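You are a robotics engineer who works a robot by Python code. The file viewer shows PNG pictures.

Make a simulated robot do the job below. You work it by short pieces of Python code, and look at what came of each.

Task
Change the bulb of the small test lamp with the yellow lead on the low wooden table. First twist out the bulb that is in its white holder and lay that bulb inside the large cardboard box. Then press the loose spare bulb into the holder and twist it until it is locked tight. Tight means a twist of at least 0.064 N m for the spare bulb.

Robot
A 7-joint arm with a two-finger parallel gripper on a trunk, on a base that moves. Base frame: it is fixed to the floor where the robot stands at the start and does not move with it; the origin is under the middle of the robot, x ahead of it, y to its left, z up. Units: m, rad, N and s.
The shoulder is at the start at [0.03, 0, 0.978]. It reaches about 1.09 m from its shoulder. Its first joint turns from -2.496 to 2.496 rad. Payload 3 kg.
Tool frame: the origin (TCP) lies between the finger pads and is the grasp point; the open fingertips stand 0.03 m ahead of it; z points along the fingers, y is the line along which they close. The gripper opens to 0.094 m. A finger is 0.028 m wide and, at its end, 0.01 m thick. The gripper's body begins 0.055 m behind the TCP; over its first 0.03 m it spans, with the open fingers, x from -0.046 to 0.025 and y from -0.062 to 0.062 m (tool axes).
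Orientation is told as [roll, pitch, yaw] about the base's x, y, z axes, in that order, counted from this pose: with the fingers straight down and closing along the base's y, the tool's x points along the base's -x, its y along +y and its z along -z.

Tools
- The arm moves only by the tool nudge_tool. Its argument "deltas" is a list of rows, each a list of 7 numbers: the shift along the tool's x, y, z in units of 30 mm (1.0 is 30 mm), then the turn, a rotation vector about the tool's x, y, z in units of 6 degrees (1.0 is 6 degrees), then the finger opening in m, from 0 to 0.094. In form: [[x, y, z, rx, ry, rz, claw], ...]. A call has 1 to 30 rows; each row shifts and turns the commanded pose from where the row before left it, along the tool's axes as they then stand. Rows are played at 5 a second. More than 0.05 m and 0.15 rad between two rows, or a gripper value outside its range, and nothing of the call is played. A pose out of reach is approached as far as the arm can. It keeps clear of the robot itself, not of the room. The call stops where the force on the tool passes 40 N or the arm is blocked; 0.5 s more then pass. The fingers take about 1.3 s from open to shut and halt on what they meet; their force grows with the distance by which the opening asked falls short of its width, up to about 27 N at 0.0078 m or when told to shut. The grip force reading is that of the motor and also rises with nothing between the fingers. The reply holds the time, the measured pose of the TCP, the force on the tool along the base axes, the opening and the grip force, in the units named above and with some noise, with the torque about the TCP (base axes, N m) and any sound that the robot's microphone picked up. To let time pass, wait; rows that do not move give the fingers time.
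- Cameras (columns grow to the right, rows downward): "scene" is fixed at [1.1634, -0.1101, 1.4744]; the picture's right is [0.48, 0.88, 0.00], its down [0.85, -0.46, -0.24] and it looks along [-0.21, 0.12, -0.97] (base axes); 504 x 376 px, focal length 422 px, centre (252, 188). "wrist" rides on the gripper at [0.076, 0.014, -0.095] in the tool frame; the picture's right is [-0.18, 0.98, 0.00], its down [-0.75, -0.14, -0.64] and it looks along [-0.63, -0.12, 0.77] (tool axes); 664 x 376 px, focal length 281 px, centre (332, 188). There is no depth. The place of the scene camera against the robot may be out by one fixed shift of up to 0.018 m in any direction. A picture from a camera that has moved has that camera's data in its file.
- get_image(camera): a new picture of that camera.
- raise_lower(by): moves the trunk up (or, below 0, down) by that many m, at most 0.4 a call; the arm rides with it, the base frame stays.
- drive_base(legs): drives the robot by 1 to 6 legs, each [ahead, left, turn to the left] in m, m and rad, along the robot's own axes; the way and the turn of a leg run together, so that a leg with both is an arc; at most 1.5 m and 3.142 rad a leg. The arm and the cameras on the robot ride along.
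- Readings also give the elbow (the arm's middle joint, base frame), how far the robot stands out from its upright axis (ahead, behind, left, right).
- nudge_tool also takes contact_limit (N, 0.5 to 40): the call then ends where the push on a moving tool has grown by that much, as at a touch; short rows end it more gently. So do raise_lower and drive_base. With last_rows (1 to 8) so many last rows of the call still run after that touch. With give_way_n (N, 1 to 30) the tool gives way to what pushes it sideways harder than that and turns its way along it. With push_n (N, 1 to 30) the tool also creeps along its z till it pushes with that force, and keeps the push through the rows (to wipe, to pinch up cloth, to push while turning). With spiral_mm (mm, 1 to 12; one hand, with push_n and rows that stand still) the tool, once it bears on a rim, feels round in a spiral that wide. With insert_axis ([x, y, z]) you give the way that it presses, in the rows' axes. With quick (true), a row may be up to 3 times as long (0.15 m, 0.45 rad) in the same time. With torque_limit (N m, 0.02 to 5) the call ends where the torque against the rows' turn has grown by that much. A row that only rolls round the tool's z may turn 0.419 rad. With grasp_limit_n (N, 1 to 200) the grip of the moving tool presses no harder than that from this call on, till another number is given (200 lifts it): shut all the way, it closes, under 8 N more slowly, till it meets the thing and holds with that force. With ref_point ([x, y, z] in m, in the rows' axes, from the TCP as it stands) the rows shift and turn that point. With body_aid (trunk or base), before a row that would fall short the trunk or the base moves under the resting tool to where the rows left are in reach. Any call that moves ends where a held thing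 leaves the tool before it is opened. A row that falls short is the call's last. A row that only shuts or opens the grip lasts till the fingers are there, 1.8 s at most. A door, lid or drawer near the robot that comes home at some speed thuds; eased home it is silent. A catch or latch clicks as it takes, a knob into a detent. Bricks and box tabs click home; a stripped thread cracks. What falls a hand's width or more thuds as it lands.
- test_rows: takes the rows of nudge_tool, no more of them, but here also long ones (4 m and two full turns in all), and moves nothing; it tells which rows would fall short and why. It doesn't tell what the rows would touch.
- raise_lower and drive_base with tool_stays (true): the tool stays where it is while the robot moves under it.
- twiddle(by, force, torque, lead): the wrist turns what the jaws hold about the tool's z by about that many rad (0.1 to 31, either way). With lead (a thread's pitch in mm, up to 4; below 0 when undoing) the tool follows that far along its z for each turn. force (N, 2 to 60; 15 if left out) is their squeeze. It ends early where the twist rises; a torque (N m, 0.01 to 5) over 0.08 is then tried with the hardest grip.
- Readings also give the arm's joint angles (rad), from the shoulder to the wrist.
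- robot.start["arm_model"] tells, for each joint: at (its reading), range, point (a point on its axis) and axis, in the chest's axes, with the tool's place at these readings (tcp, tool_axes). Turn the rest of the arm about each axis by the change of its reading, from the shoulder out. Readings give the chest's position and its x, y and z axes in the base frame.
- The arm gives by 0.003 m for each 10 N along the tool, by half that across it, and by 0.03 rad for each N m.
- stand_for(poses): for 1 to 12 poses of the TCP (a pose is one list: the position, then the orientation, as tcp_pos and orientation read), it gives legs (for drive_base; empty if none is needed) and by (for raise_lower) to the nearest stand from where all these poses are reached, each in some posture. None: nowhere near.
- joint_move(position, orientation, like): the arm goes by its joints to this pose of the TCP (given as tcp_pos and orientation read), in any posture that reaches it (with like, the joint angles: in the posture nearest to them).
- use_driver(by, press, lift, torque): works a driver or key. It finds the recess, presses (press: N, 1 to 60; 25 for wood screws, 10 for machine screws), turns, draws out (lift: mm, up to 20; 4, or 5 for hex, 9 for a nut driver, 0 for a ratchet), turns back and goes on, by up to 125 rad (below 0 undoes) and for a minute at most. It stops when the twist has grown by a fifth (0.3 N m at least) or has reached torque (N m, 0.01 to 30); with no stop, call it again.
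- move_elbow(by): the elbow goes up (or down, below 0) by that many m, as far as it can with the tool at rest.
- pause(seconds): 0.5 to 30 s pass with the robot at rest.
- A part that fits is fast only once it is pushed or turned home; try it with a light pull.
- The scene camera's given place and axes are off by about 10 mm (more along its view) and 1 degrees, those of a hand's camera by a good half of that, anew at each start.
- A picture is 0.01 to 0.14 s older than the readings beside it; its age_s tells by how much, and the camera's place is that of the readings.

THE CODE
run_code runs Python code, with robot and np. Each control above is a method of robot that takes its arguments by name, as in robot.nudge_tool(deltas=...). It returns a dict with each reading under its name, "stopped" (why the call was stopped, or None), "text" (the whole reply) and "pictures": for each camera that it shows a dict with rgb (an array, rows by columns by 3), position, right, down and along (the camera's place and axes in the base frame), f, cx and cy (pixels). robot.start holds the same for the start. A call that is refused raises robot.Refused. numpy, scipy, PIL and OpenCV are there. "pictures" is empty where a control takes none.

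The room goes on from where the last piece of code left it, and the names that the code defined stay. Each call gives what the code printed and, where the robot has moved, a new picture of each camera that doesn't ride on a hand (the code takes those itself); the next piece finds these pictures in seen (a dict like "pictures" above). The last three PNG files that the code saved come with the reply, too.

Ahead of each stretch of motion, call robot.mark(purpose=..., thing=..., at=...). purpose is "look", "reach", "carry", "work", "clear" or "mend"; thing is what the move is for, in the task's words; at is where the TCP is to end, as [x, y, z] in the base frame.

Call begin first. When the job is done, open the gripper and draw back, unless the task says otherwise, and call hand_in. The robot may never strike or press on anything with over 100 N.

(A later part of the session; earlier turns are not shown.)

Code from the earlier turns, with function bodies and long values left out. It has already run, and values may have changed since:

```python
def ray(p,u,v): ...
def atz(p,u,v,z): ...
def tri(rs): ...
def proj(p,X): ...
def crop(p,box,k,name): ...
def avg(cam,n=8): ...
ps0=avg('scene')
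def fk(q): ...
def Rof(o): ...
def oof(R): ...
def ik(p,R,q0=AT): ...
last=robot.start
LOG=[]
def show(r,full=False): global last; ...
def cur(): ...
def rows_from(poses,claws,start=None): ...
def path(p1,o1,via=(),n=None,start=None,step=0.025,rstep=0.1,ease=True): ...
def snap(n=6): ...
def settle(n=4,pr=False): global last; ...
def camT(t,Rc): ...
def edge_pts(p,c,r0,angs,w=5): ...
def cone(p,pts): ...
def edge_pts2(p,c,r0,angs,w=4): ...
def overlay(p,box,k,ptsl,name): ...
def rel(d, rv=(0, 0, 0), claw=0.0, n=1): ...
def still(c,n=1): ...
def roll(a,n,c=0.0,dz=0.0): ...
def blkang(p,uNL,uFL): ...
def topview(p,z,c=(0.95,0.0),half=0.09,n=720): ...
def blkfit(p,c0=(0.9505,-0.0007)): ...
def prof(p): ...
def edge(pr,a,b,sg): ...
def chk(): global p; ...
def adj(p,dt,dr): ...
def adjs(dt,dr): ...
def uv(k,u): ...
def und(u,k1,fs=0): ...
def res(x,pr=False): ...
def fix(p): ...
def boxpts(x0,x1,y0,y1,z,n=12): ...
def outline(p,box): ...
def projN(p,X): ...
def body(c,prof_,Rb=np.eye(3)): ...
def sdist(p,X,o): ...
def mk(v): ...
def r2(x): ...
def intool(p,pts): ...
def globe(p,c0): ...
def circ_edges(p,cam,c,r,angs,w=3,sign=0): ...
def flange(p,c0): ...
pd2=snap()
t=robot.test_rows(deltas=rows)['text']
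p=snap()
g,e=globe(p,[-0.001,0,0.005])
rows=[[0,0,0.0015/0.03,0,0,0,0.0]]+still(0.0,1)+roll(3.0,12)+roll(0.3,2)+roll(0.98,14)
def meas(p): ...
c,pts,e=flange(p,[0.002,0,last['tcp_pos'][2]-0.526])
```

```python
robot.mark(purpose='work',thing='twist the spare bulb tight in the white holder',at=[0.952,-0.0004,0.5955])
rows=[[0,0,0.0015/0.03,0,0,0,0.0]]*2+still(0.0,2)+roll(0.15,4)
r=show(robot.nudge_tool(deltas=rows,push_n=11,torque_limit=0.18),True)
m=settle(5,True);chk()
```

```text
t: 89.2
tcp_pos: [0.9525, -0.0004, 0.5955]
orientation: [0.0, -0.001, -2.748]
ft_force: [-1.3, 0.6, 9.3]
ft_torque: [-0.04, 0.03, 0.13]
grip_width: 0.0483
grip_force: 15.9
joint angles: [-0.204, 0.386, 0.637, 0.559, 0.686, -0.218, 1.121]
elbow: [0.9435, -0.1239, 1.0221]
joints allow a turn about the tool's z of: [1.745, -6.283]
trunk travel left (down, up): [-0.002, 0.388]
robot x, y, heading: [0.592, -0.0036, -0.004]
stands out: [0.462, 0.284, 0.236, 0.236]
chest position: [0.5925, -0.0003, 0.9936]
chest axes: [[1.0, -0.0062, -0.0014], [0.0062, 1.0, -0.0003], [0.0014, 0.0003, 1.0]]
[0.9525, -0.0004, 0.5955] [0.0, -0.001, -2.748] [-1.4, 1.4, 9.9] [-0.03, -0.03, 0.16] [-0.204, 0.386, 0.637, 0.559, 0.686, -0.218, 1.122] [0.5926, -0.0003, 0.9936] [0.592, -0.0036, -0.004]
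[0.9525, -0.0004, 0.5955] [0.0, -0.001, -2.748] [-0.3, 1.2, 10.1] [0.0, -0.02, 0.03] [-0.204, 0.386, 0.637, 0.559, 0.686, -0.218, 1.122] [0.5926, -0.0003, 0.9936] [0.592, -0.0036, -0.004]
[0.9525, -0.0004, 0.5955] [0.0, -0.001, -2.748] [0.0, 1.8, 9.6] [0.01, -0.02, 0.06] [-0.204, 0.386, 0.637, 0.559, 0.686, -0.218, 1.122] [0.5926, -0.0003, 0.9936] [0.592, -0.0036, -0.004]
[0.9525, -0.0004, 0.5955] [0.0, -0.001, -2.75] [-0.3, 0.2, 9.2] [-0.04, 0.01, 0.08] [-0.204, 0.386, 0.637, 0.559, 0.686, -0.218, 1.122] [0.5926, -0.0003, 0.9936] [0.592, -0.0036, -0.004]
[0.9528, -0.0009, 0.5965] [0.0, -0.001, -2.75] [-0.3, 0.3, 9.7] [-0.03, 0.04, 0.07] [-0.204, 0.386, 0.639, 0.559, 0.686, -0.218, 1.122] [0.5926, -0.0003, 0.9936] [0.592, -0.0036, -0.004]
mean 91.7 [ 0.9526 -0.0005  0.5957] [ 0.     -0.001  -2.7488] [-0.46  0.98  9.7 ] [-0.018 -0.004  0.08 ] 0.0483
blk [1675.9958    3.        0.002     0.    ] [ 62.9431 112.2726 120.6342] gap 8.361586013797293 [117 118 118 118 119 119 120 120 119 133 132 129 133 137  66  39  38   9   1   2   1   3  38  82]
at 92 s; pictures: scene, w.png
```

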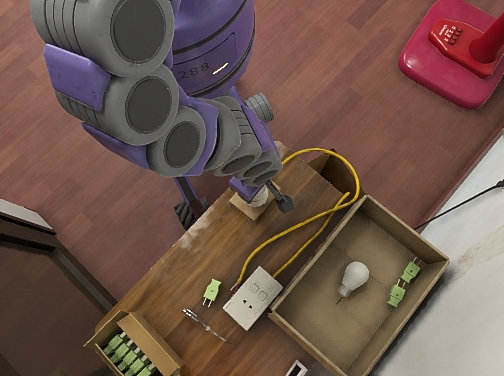

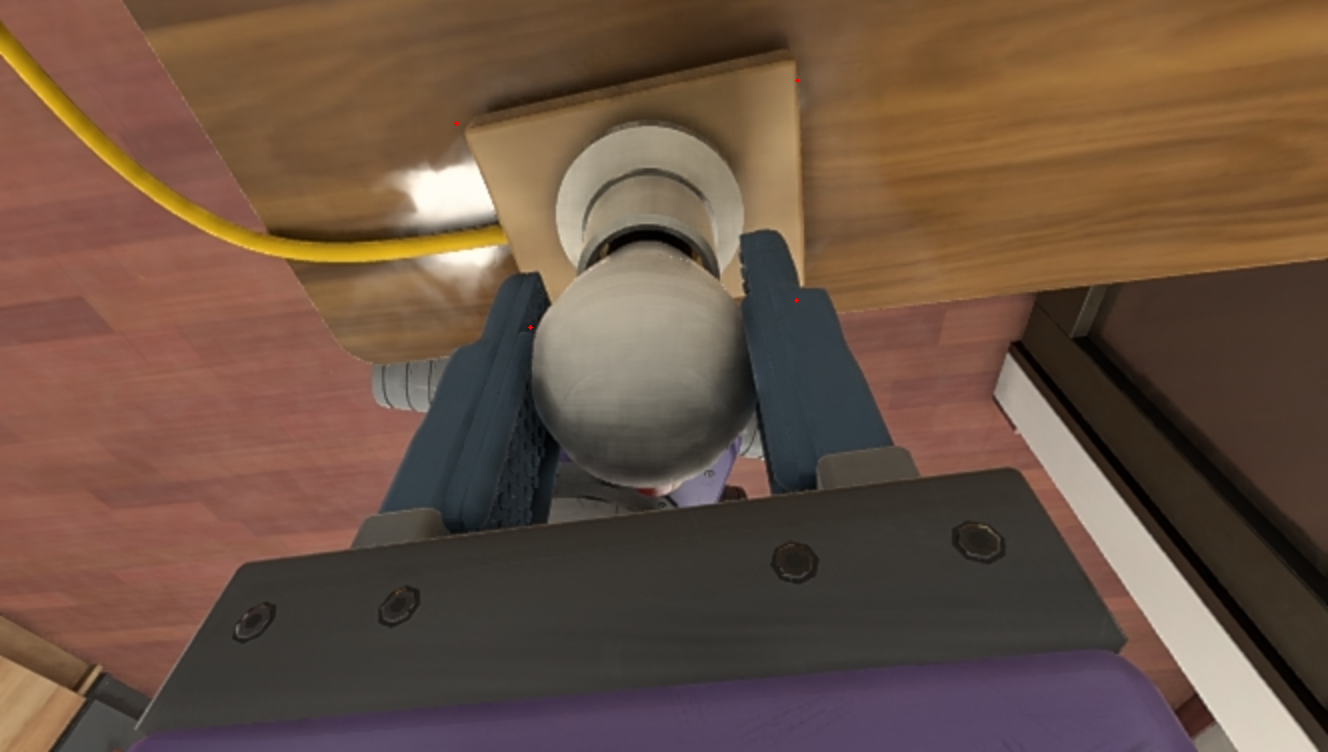

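```python
T=[robot.pause(seconds=0.5) for i in range(12)]
tz=np.array([r['ft_torque'][2] for r in T]);print(tz,tz.mean(),tz.std(),np.mean([r['ft_force'] for r in T],0));last=T[-1]
print(last['text'])
```

```text
[ 0.08  0.07  0.05  0.05  0.08  0.02  0.02  0.06  0.02  0.05  0.01 -0.01] 0.041666666666666664 0.027938424357067018 [-0.7833  1.1167  9.6417]
t: 97.8
tcp_pos: [0.9528, -0.0009, 0.5964]
orientation: [-0.002, -0.001, -2.753]
ft_force: [-0.9, 0.6, 9.9]
mean force: [-0.19, 0.96, 9.64]
ft_torque: [-0.02, -0.02, -0.01]
grip_width: 0.0483
grip_force: 16.1
joint angles: [-0.204, 0.386, 0.639, 0.559, 0.686, -0.218, 1.122]
elbow: [0.9445, -0.1265, 1.0219]
trunk travel left (down, up): [-0.002, 0.388]
robot x, y, heading: [0.592, -0.0036, -0.004]
stands out: [0.462, 0.284, 0.236, 0.236]
chest position: [0.5926, -0.0003, 0.9936]
chest axes: [[1.0, -0.0062, -0.0015], [0.0062, 1.0, -0.0003], [0.0015, 0.0003, 1.0]]
at 98 s; pictures: scene
```

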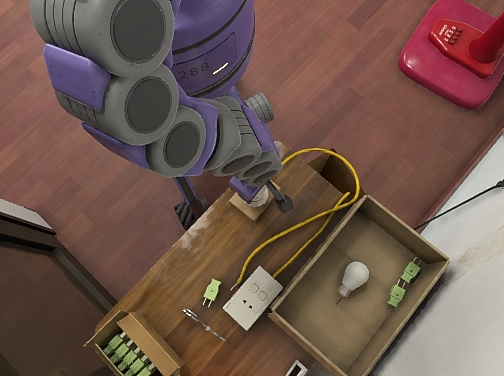

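```python
r=show(robot.nudge_tool(deltas=roll(0.12,4),push_n=11,torque_limit=0.17),True)
m=settle(3,True);chk()
```

```text
t: 98.9
tcp_pos: [0.9527, -0.0005, 0.5963]
orientation: [0.001, 0.0, -2.8]
ft_force: [-0.4, -0.1, 1.4]
ft_torque: [-0.01, -0.03, -0.01]
grip_width: 0.0483
grip_force: 15.3
joint angles: [-0.201, 0.386, 0.632, 0.56, 0.677, -0.218, 1.189]
elbow: [0.9428, -0.1255, 1.021]
joints allow a turn about the tool's z of: [1.745, -6.283]
trunk travel left (down, up): [-0.002, 0.388]
robot x, y, heading: [0.592, -0.0036, -0.004]
stands out: [0.462, 0.284, 0.236, 0.236]
chest position: [0.593, -0.0005, 0.9935]
chest axes: [[1.0, -0.0062, -0.002], [0.0062, 1.0, -0.0001], [0.002, 0.0001, 1.0]]
stopped in row 3: the torque grew by the amount asked; the commanded pose is now the measured one
[0.9528, -0.0009, 0.5964] [0.001, 0.0, -2.8] [-0.3, 0.5, 0.6] [-0.01, -0.04, -0.01] [-0.199, 0.386, 0.63, 0.56, 0.681, -0.218, 1.187] [0.5938, -0.001, 0.995] [0.592, -0.0036, -0.004]
[0.9529, -0.001, 0.5964] [0.001, 0.0, -2.8] [-0.9, 1.5, 1.8] [0.0, 0.0, 0.0] [-0.199, 0.386, 0.63, 0.56, 0.681, -0.218, 1.187] [0.5938, -0.0009, 0.995] [0.592, -0.0036, -0.004]
[0.9529, -0.001, 0.5964] [0.001, 0.0, -2.8] [0.5, 1.5, -0.3] [0.03, -0.05, -0.02] [-0.199, 0.386, 0.63, 0.56, 0.679, -0.218, 1.187] [0.5938, -0.0009, 0.995] [0.592, -0.0036, -0.004]
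mean 100.5 [ 0.9529 -0.001   0.5964] [ 0.001  0.    -2.8  ] [-0.2333  1.1667  0.7   ] [ 0.0067 -0.03   -0.01  ] 0.0483
blk [1288.5586    3.        0.002     0.001 ] [ 63.5335 112.4363 120.7108] gap 8.274429675854691 [118 118 118 119 119 119 119 119 118 128 128 127 129 131  82  43  42  12   0   1   1   0  26  71]
at 100 s; pictures: scene, w.png
```

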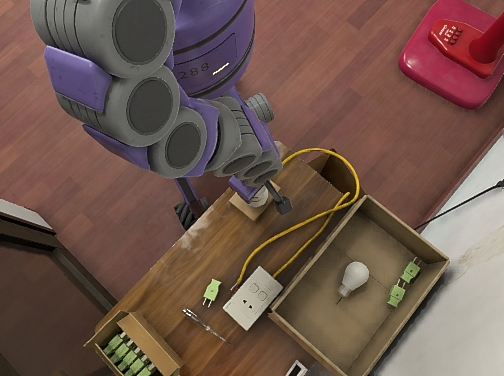

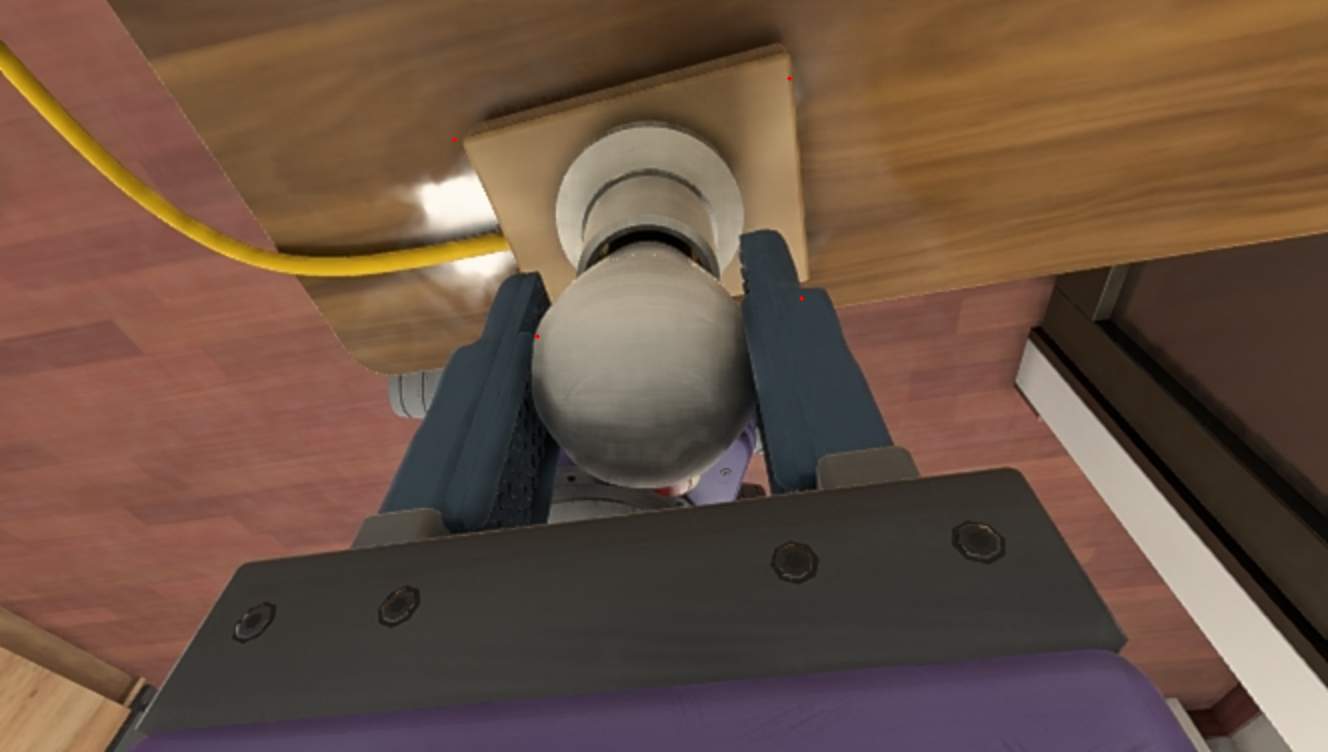

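```python
P,R=cur()
robot.mark(purpose='clear',thing='spare bulb in the white holder',at=[0.953,-0.001,0.72])
ps_=[(P,R)]+[(P+[0,0,h],R) for h in(0.005,0.018,0.04,0.068,0.095,0.115,0.124)]
rows=rows_from(ps_,[0.066,0.072,0.08,0.088,0.094,0.094,0.094,0.094])
t=robot.test_rows(deltas=rows)['text'];print(t)
if 'every row' in t:
    show(robot.nudge_tool(deltas=rows),True)
    pe=snap();crop(pe,(0,0,664,376),2,'w.png');print(blkfit(pe))
    ps3=avg('scene');crop(np.hstack([q['rgb'][130:376,80:470] for q in(ps0,ps3)]),(0,0,780,246),2,'s.png')
print([ (r['t'],l) for r in LOG for l in r['text'].split('\n') if any(w in l.lower() for w in('sound','heard','click','crack','thud'))])
```

```text
every row is in reach
t: 102.8
tcp_pos: [0.9511, -0.0015, 0.7205]
orientation: [0.001, 0.0, -2.793]
ft_force: [0.1, -0.4, -0.2]
ft_torque: [0.03, 0.03, 0.02]
grip_width: 0.0937
grip_force: 0.1
joint angles: [0.0, 0.264, 0.408, 0.63, 1.044, -0.211, 1.192]
elbow: [0.9444, -0.1224, 1.1507]
joints allow a turn about the tool's z of: [1.92, -6.283]
trunk travel left (down, up): [-0.002, 0.388]
robot x, y, heading: [0.592, -0.0036, -0.004]
stands out: [0.461, 0.284, 0.236, 0.236]
chest position: [0.5937, -0.0012, 0.9951]
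chest axes: [[1.0, -0.0062, -0.002], [0.0062, 1.0, 0.0], [0.002, 0.0, 1.0]]
(np.float32(1119.7478), np.float64(-1.0), 0.002, -0.002)
[]
at 103 s; pictures: scene, w.png, s.png
```

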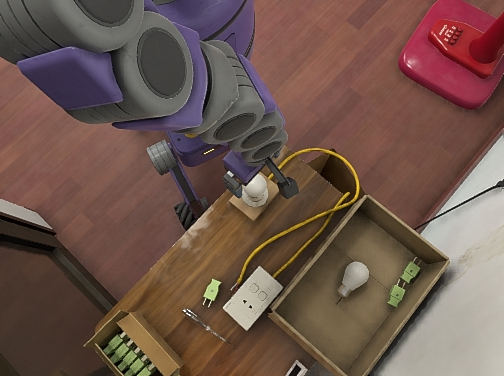

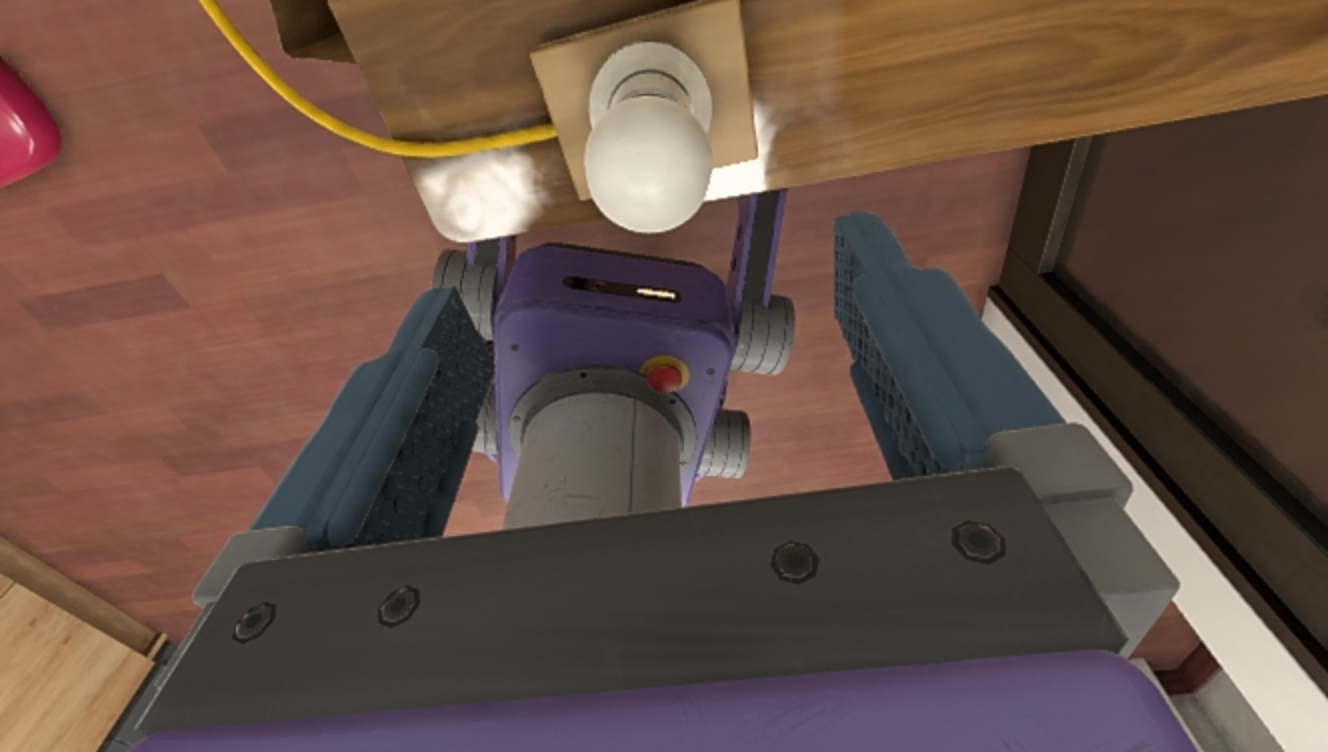

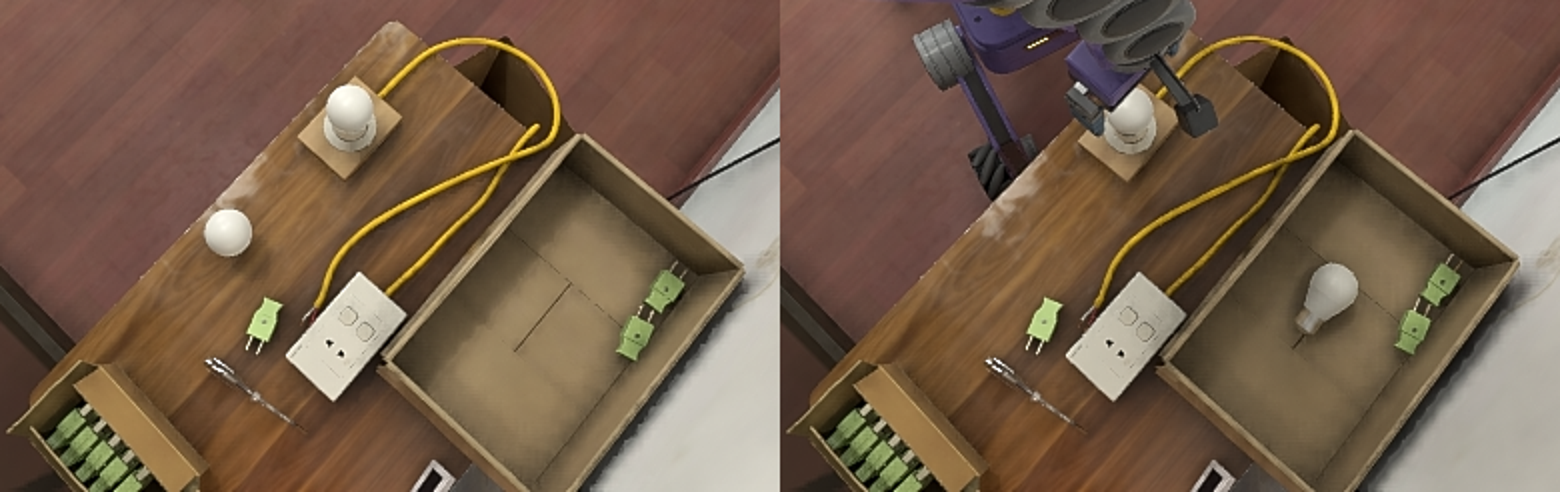

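Request:
hand_in()

```text
Handed in.
```

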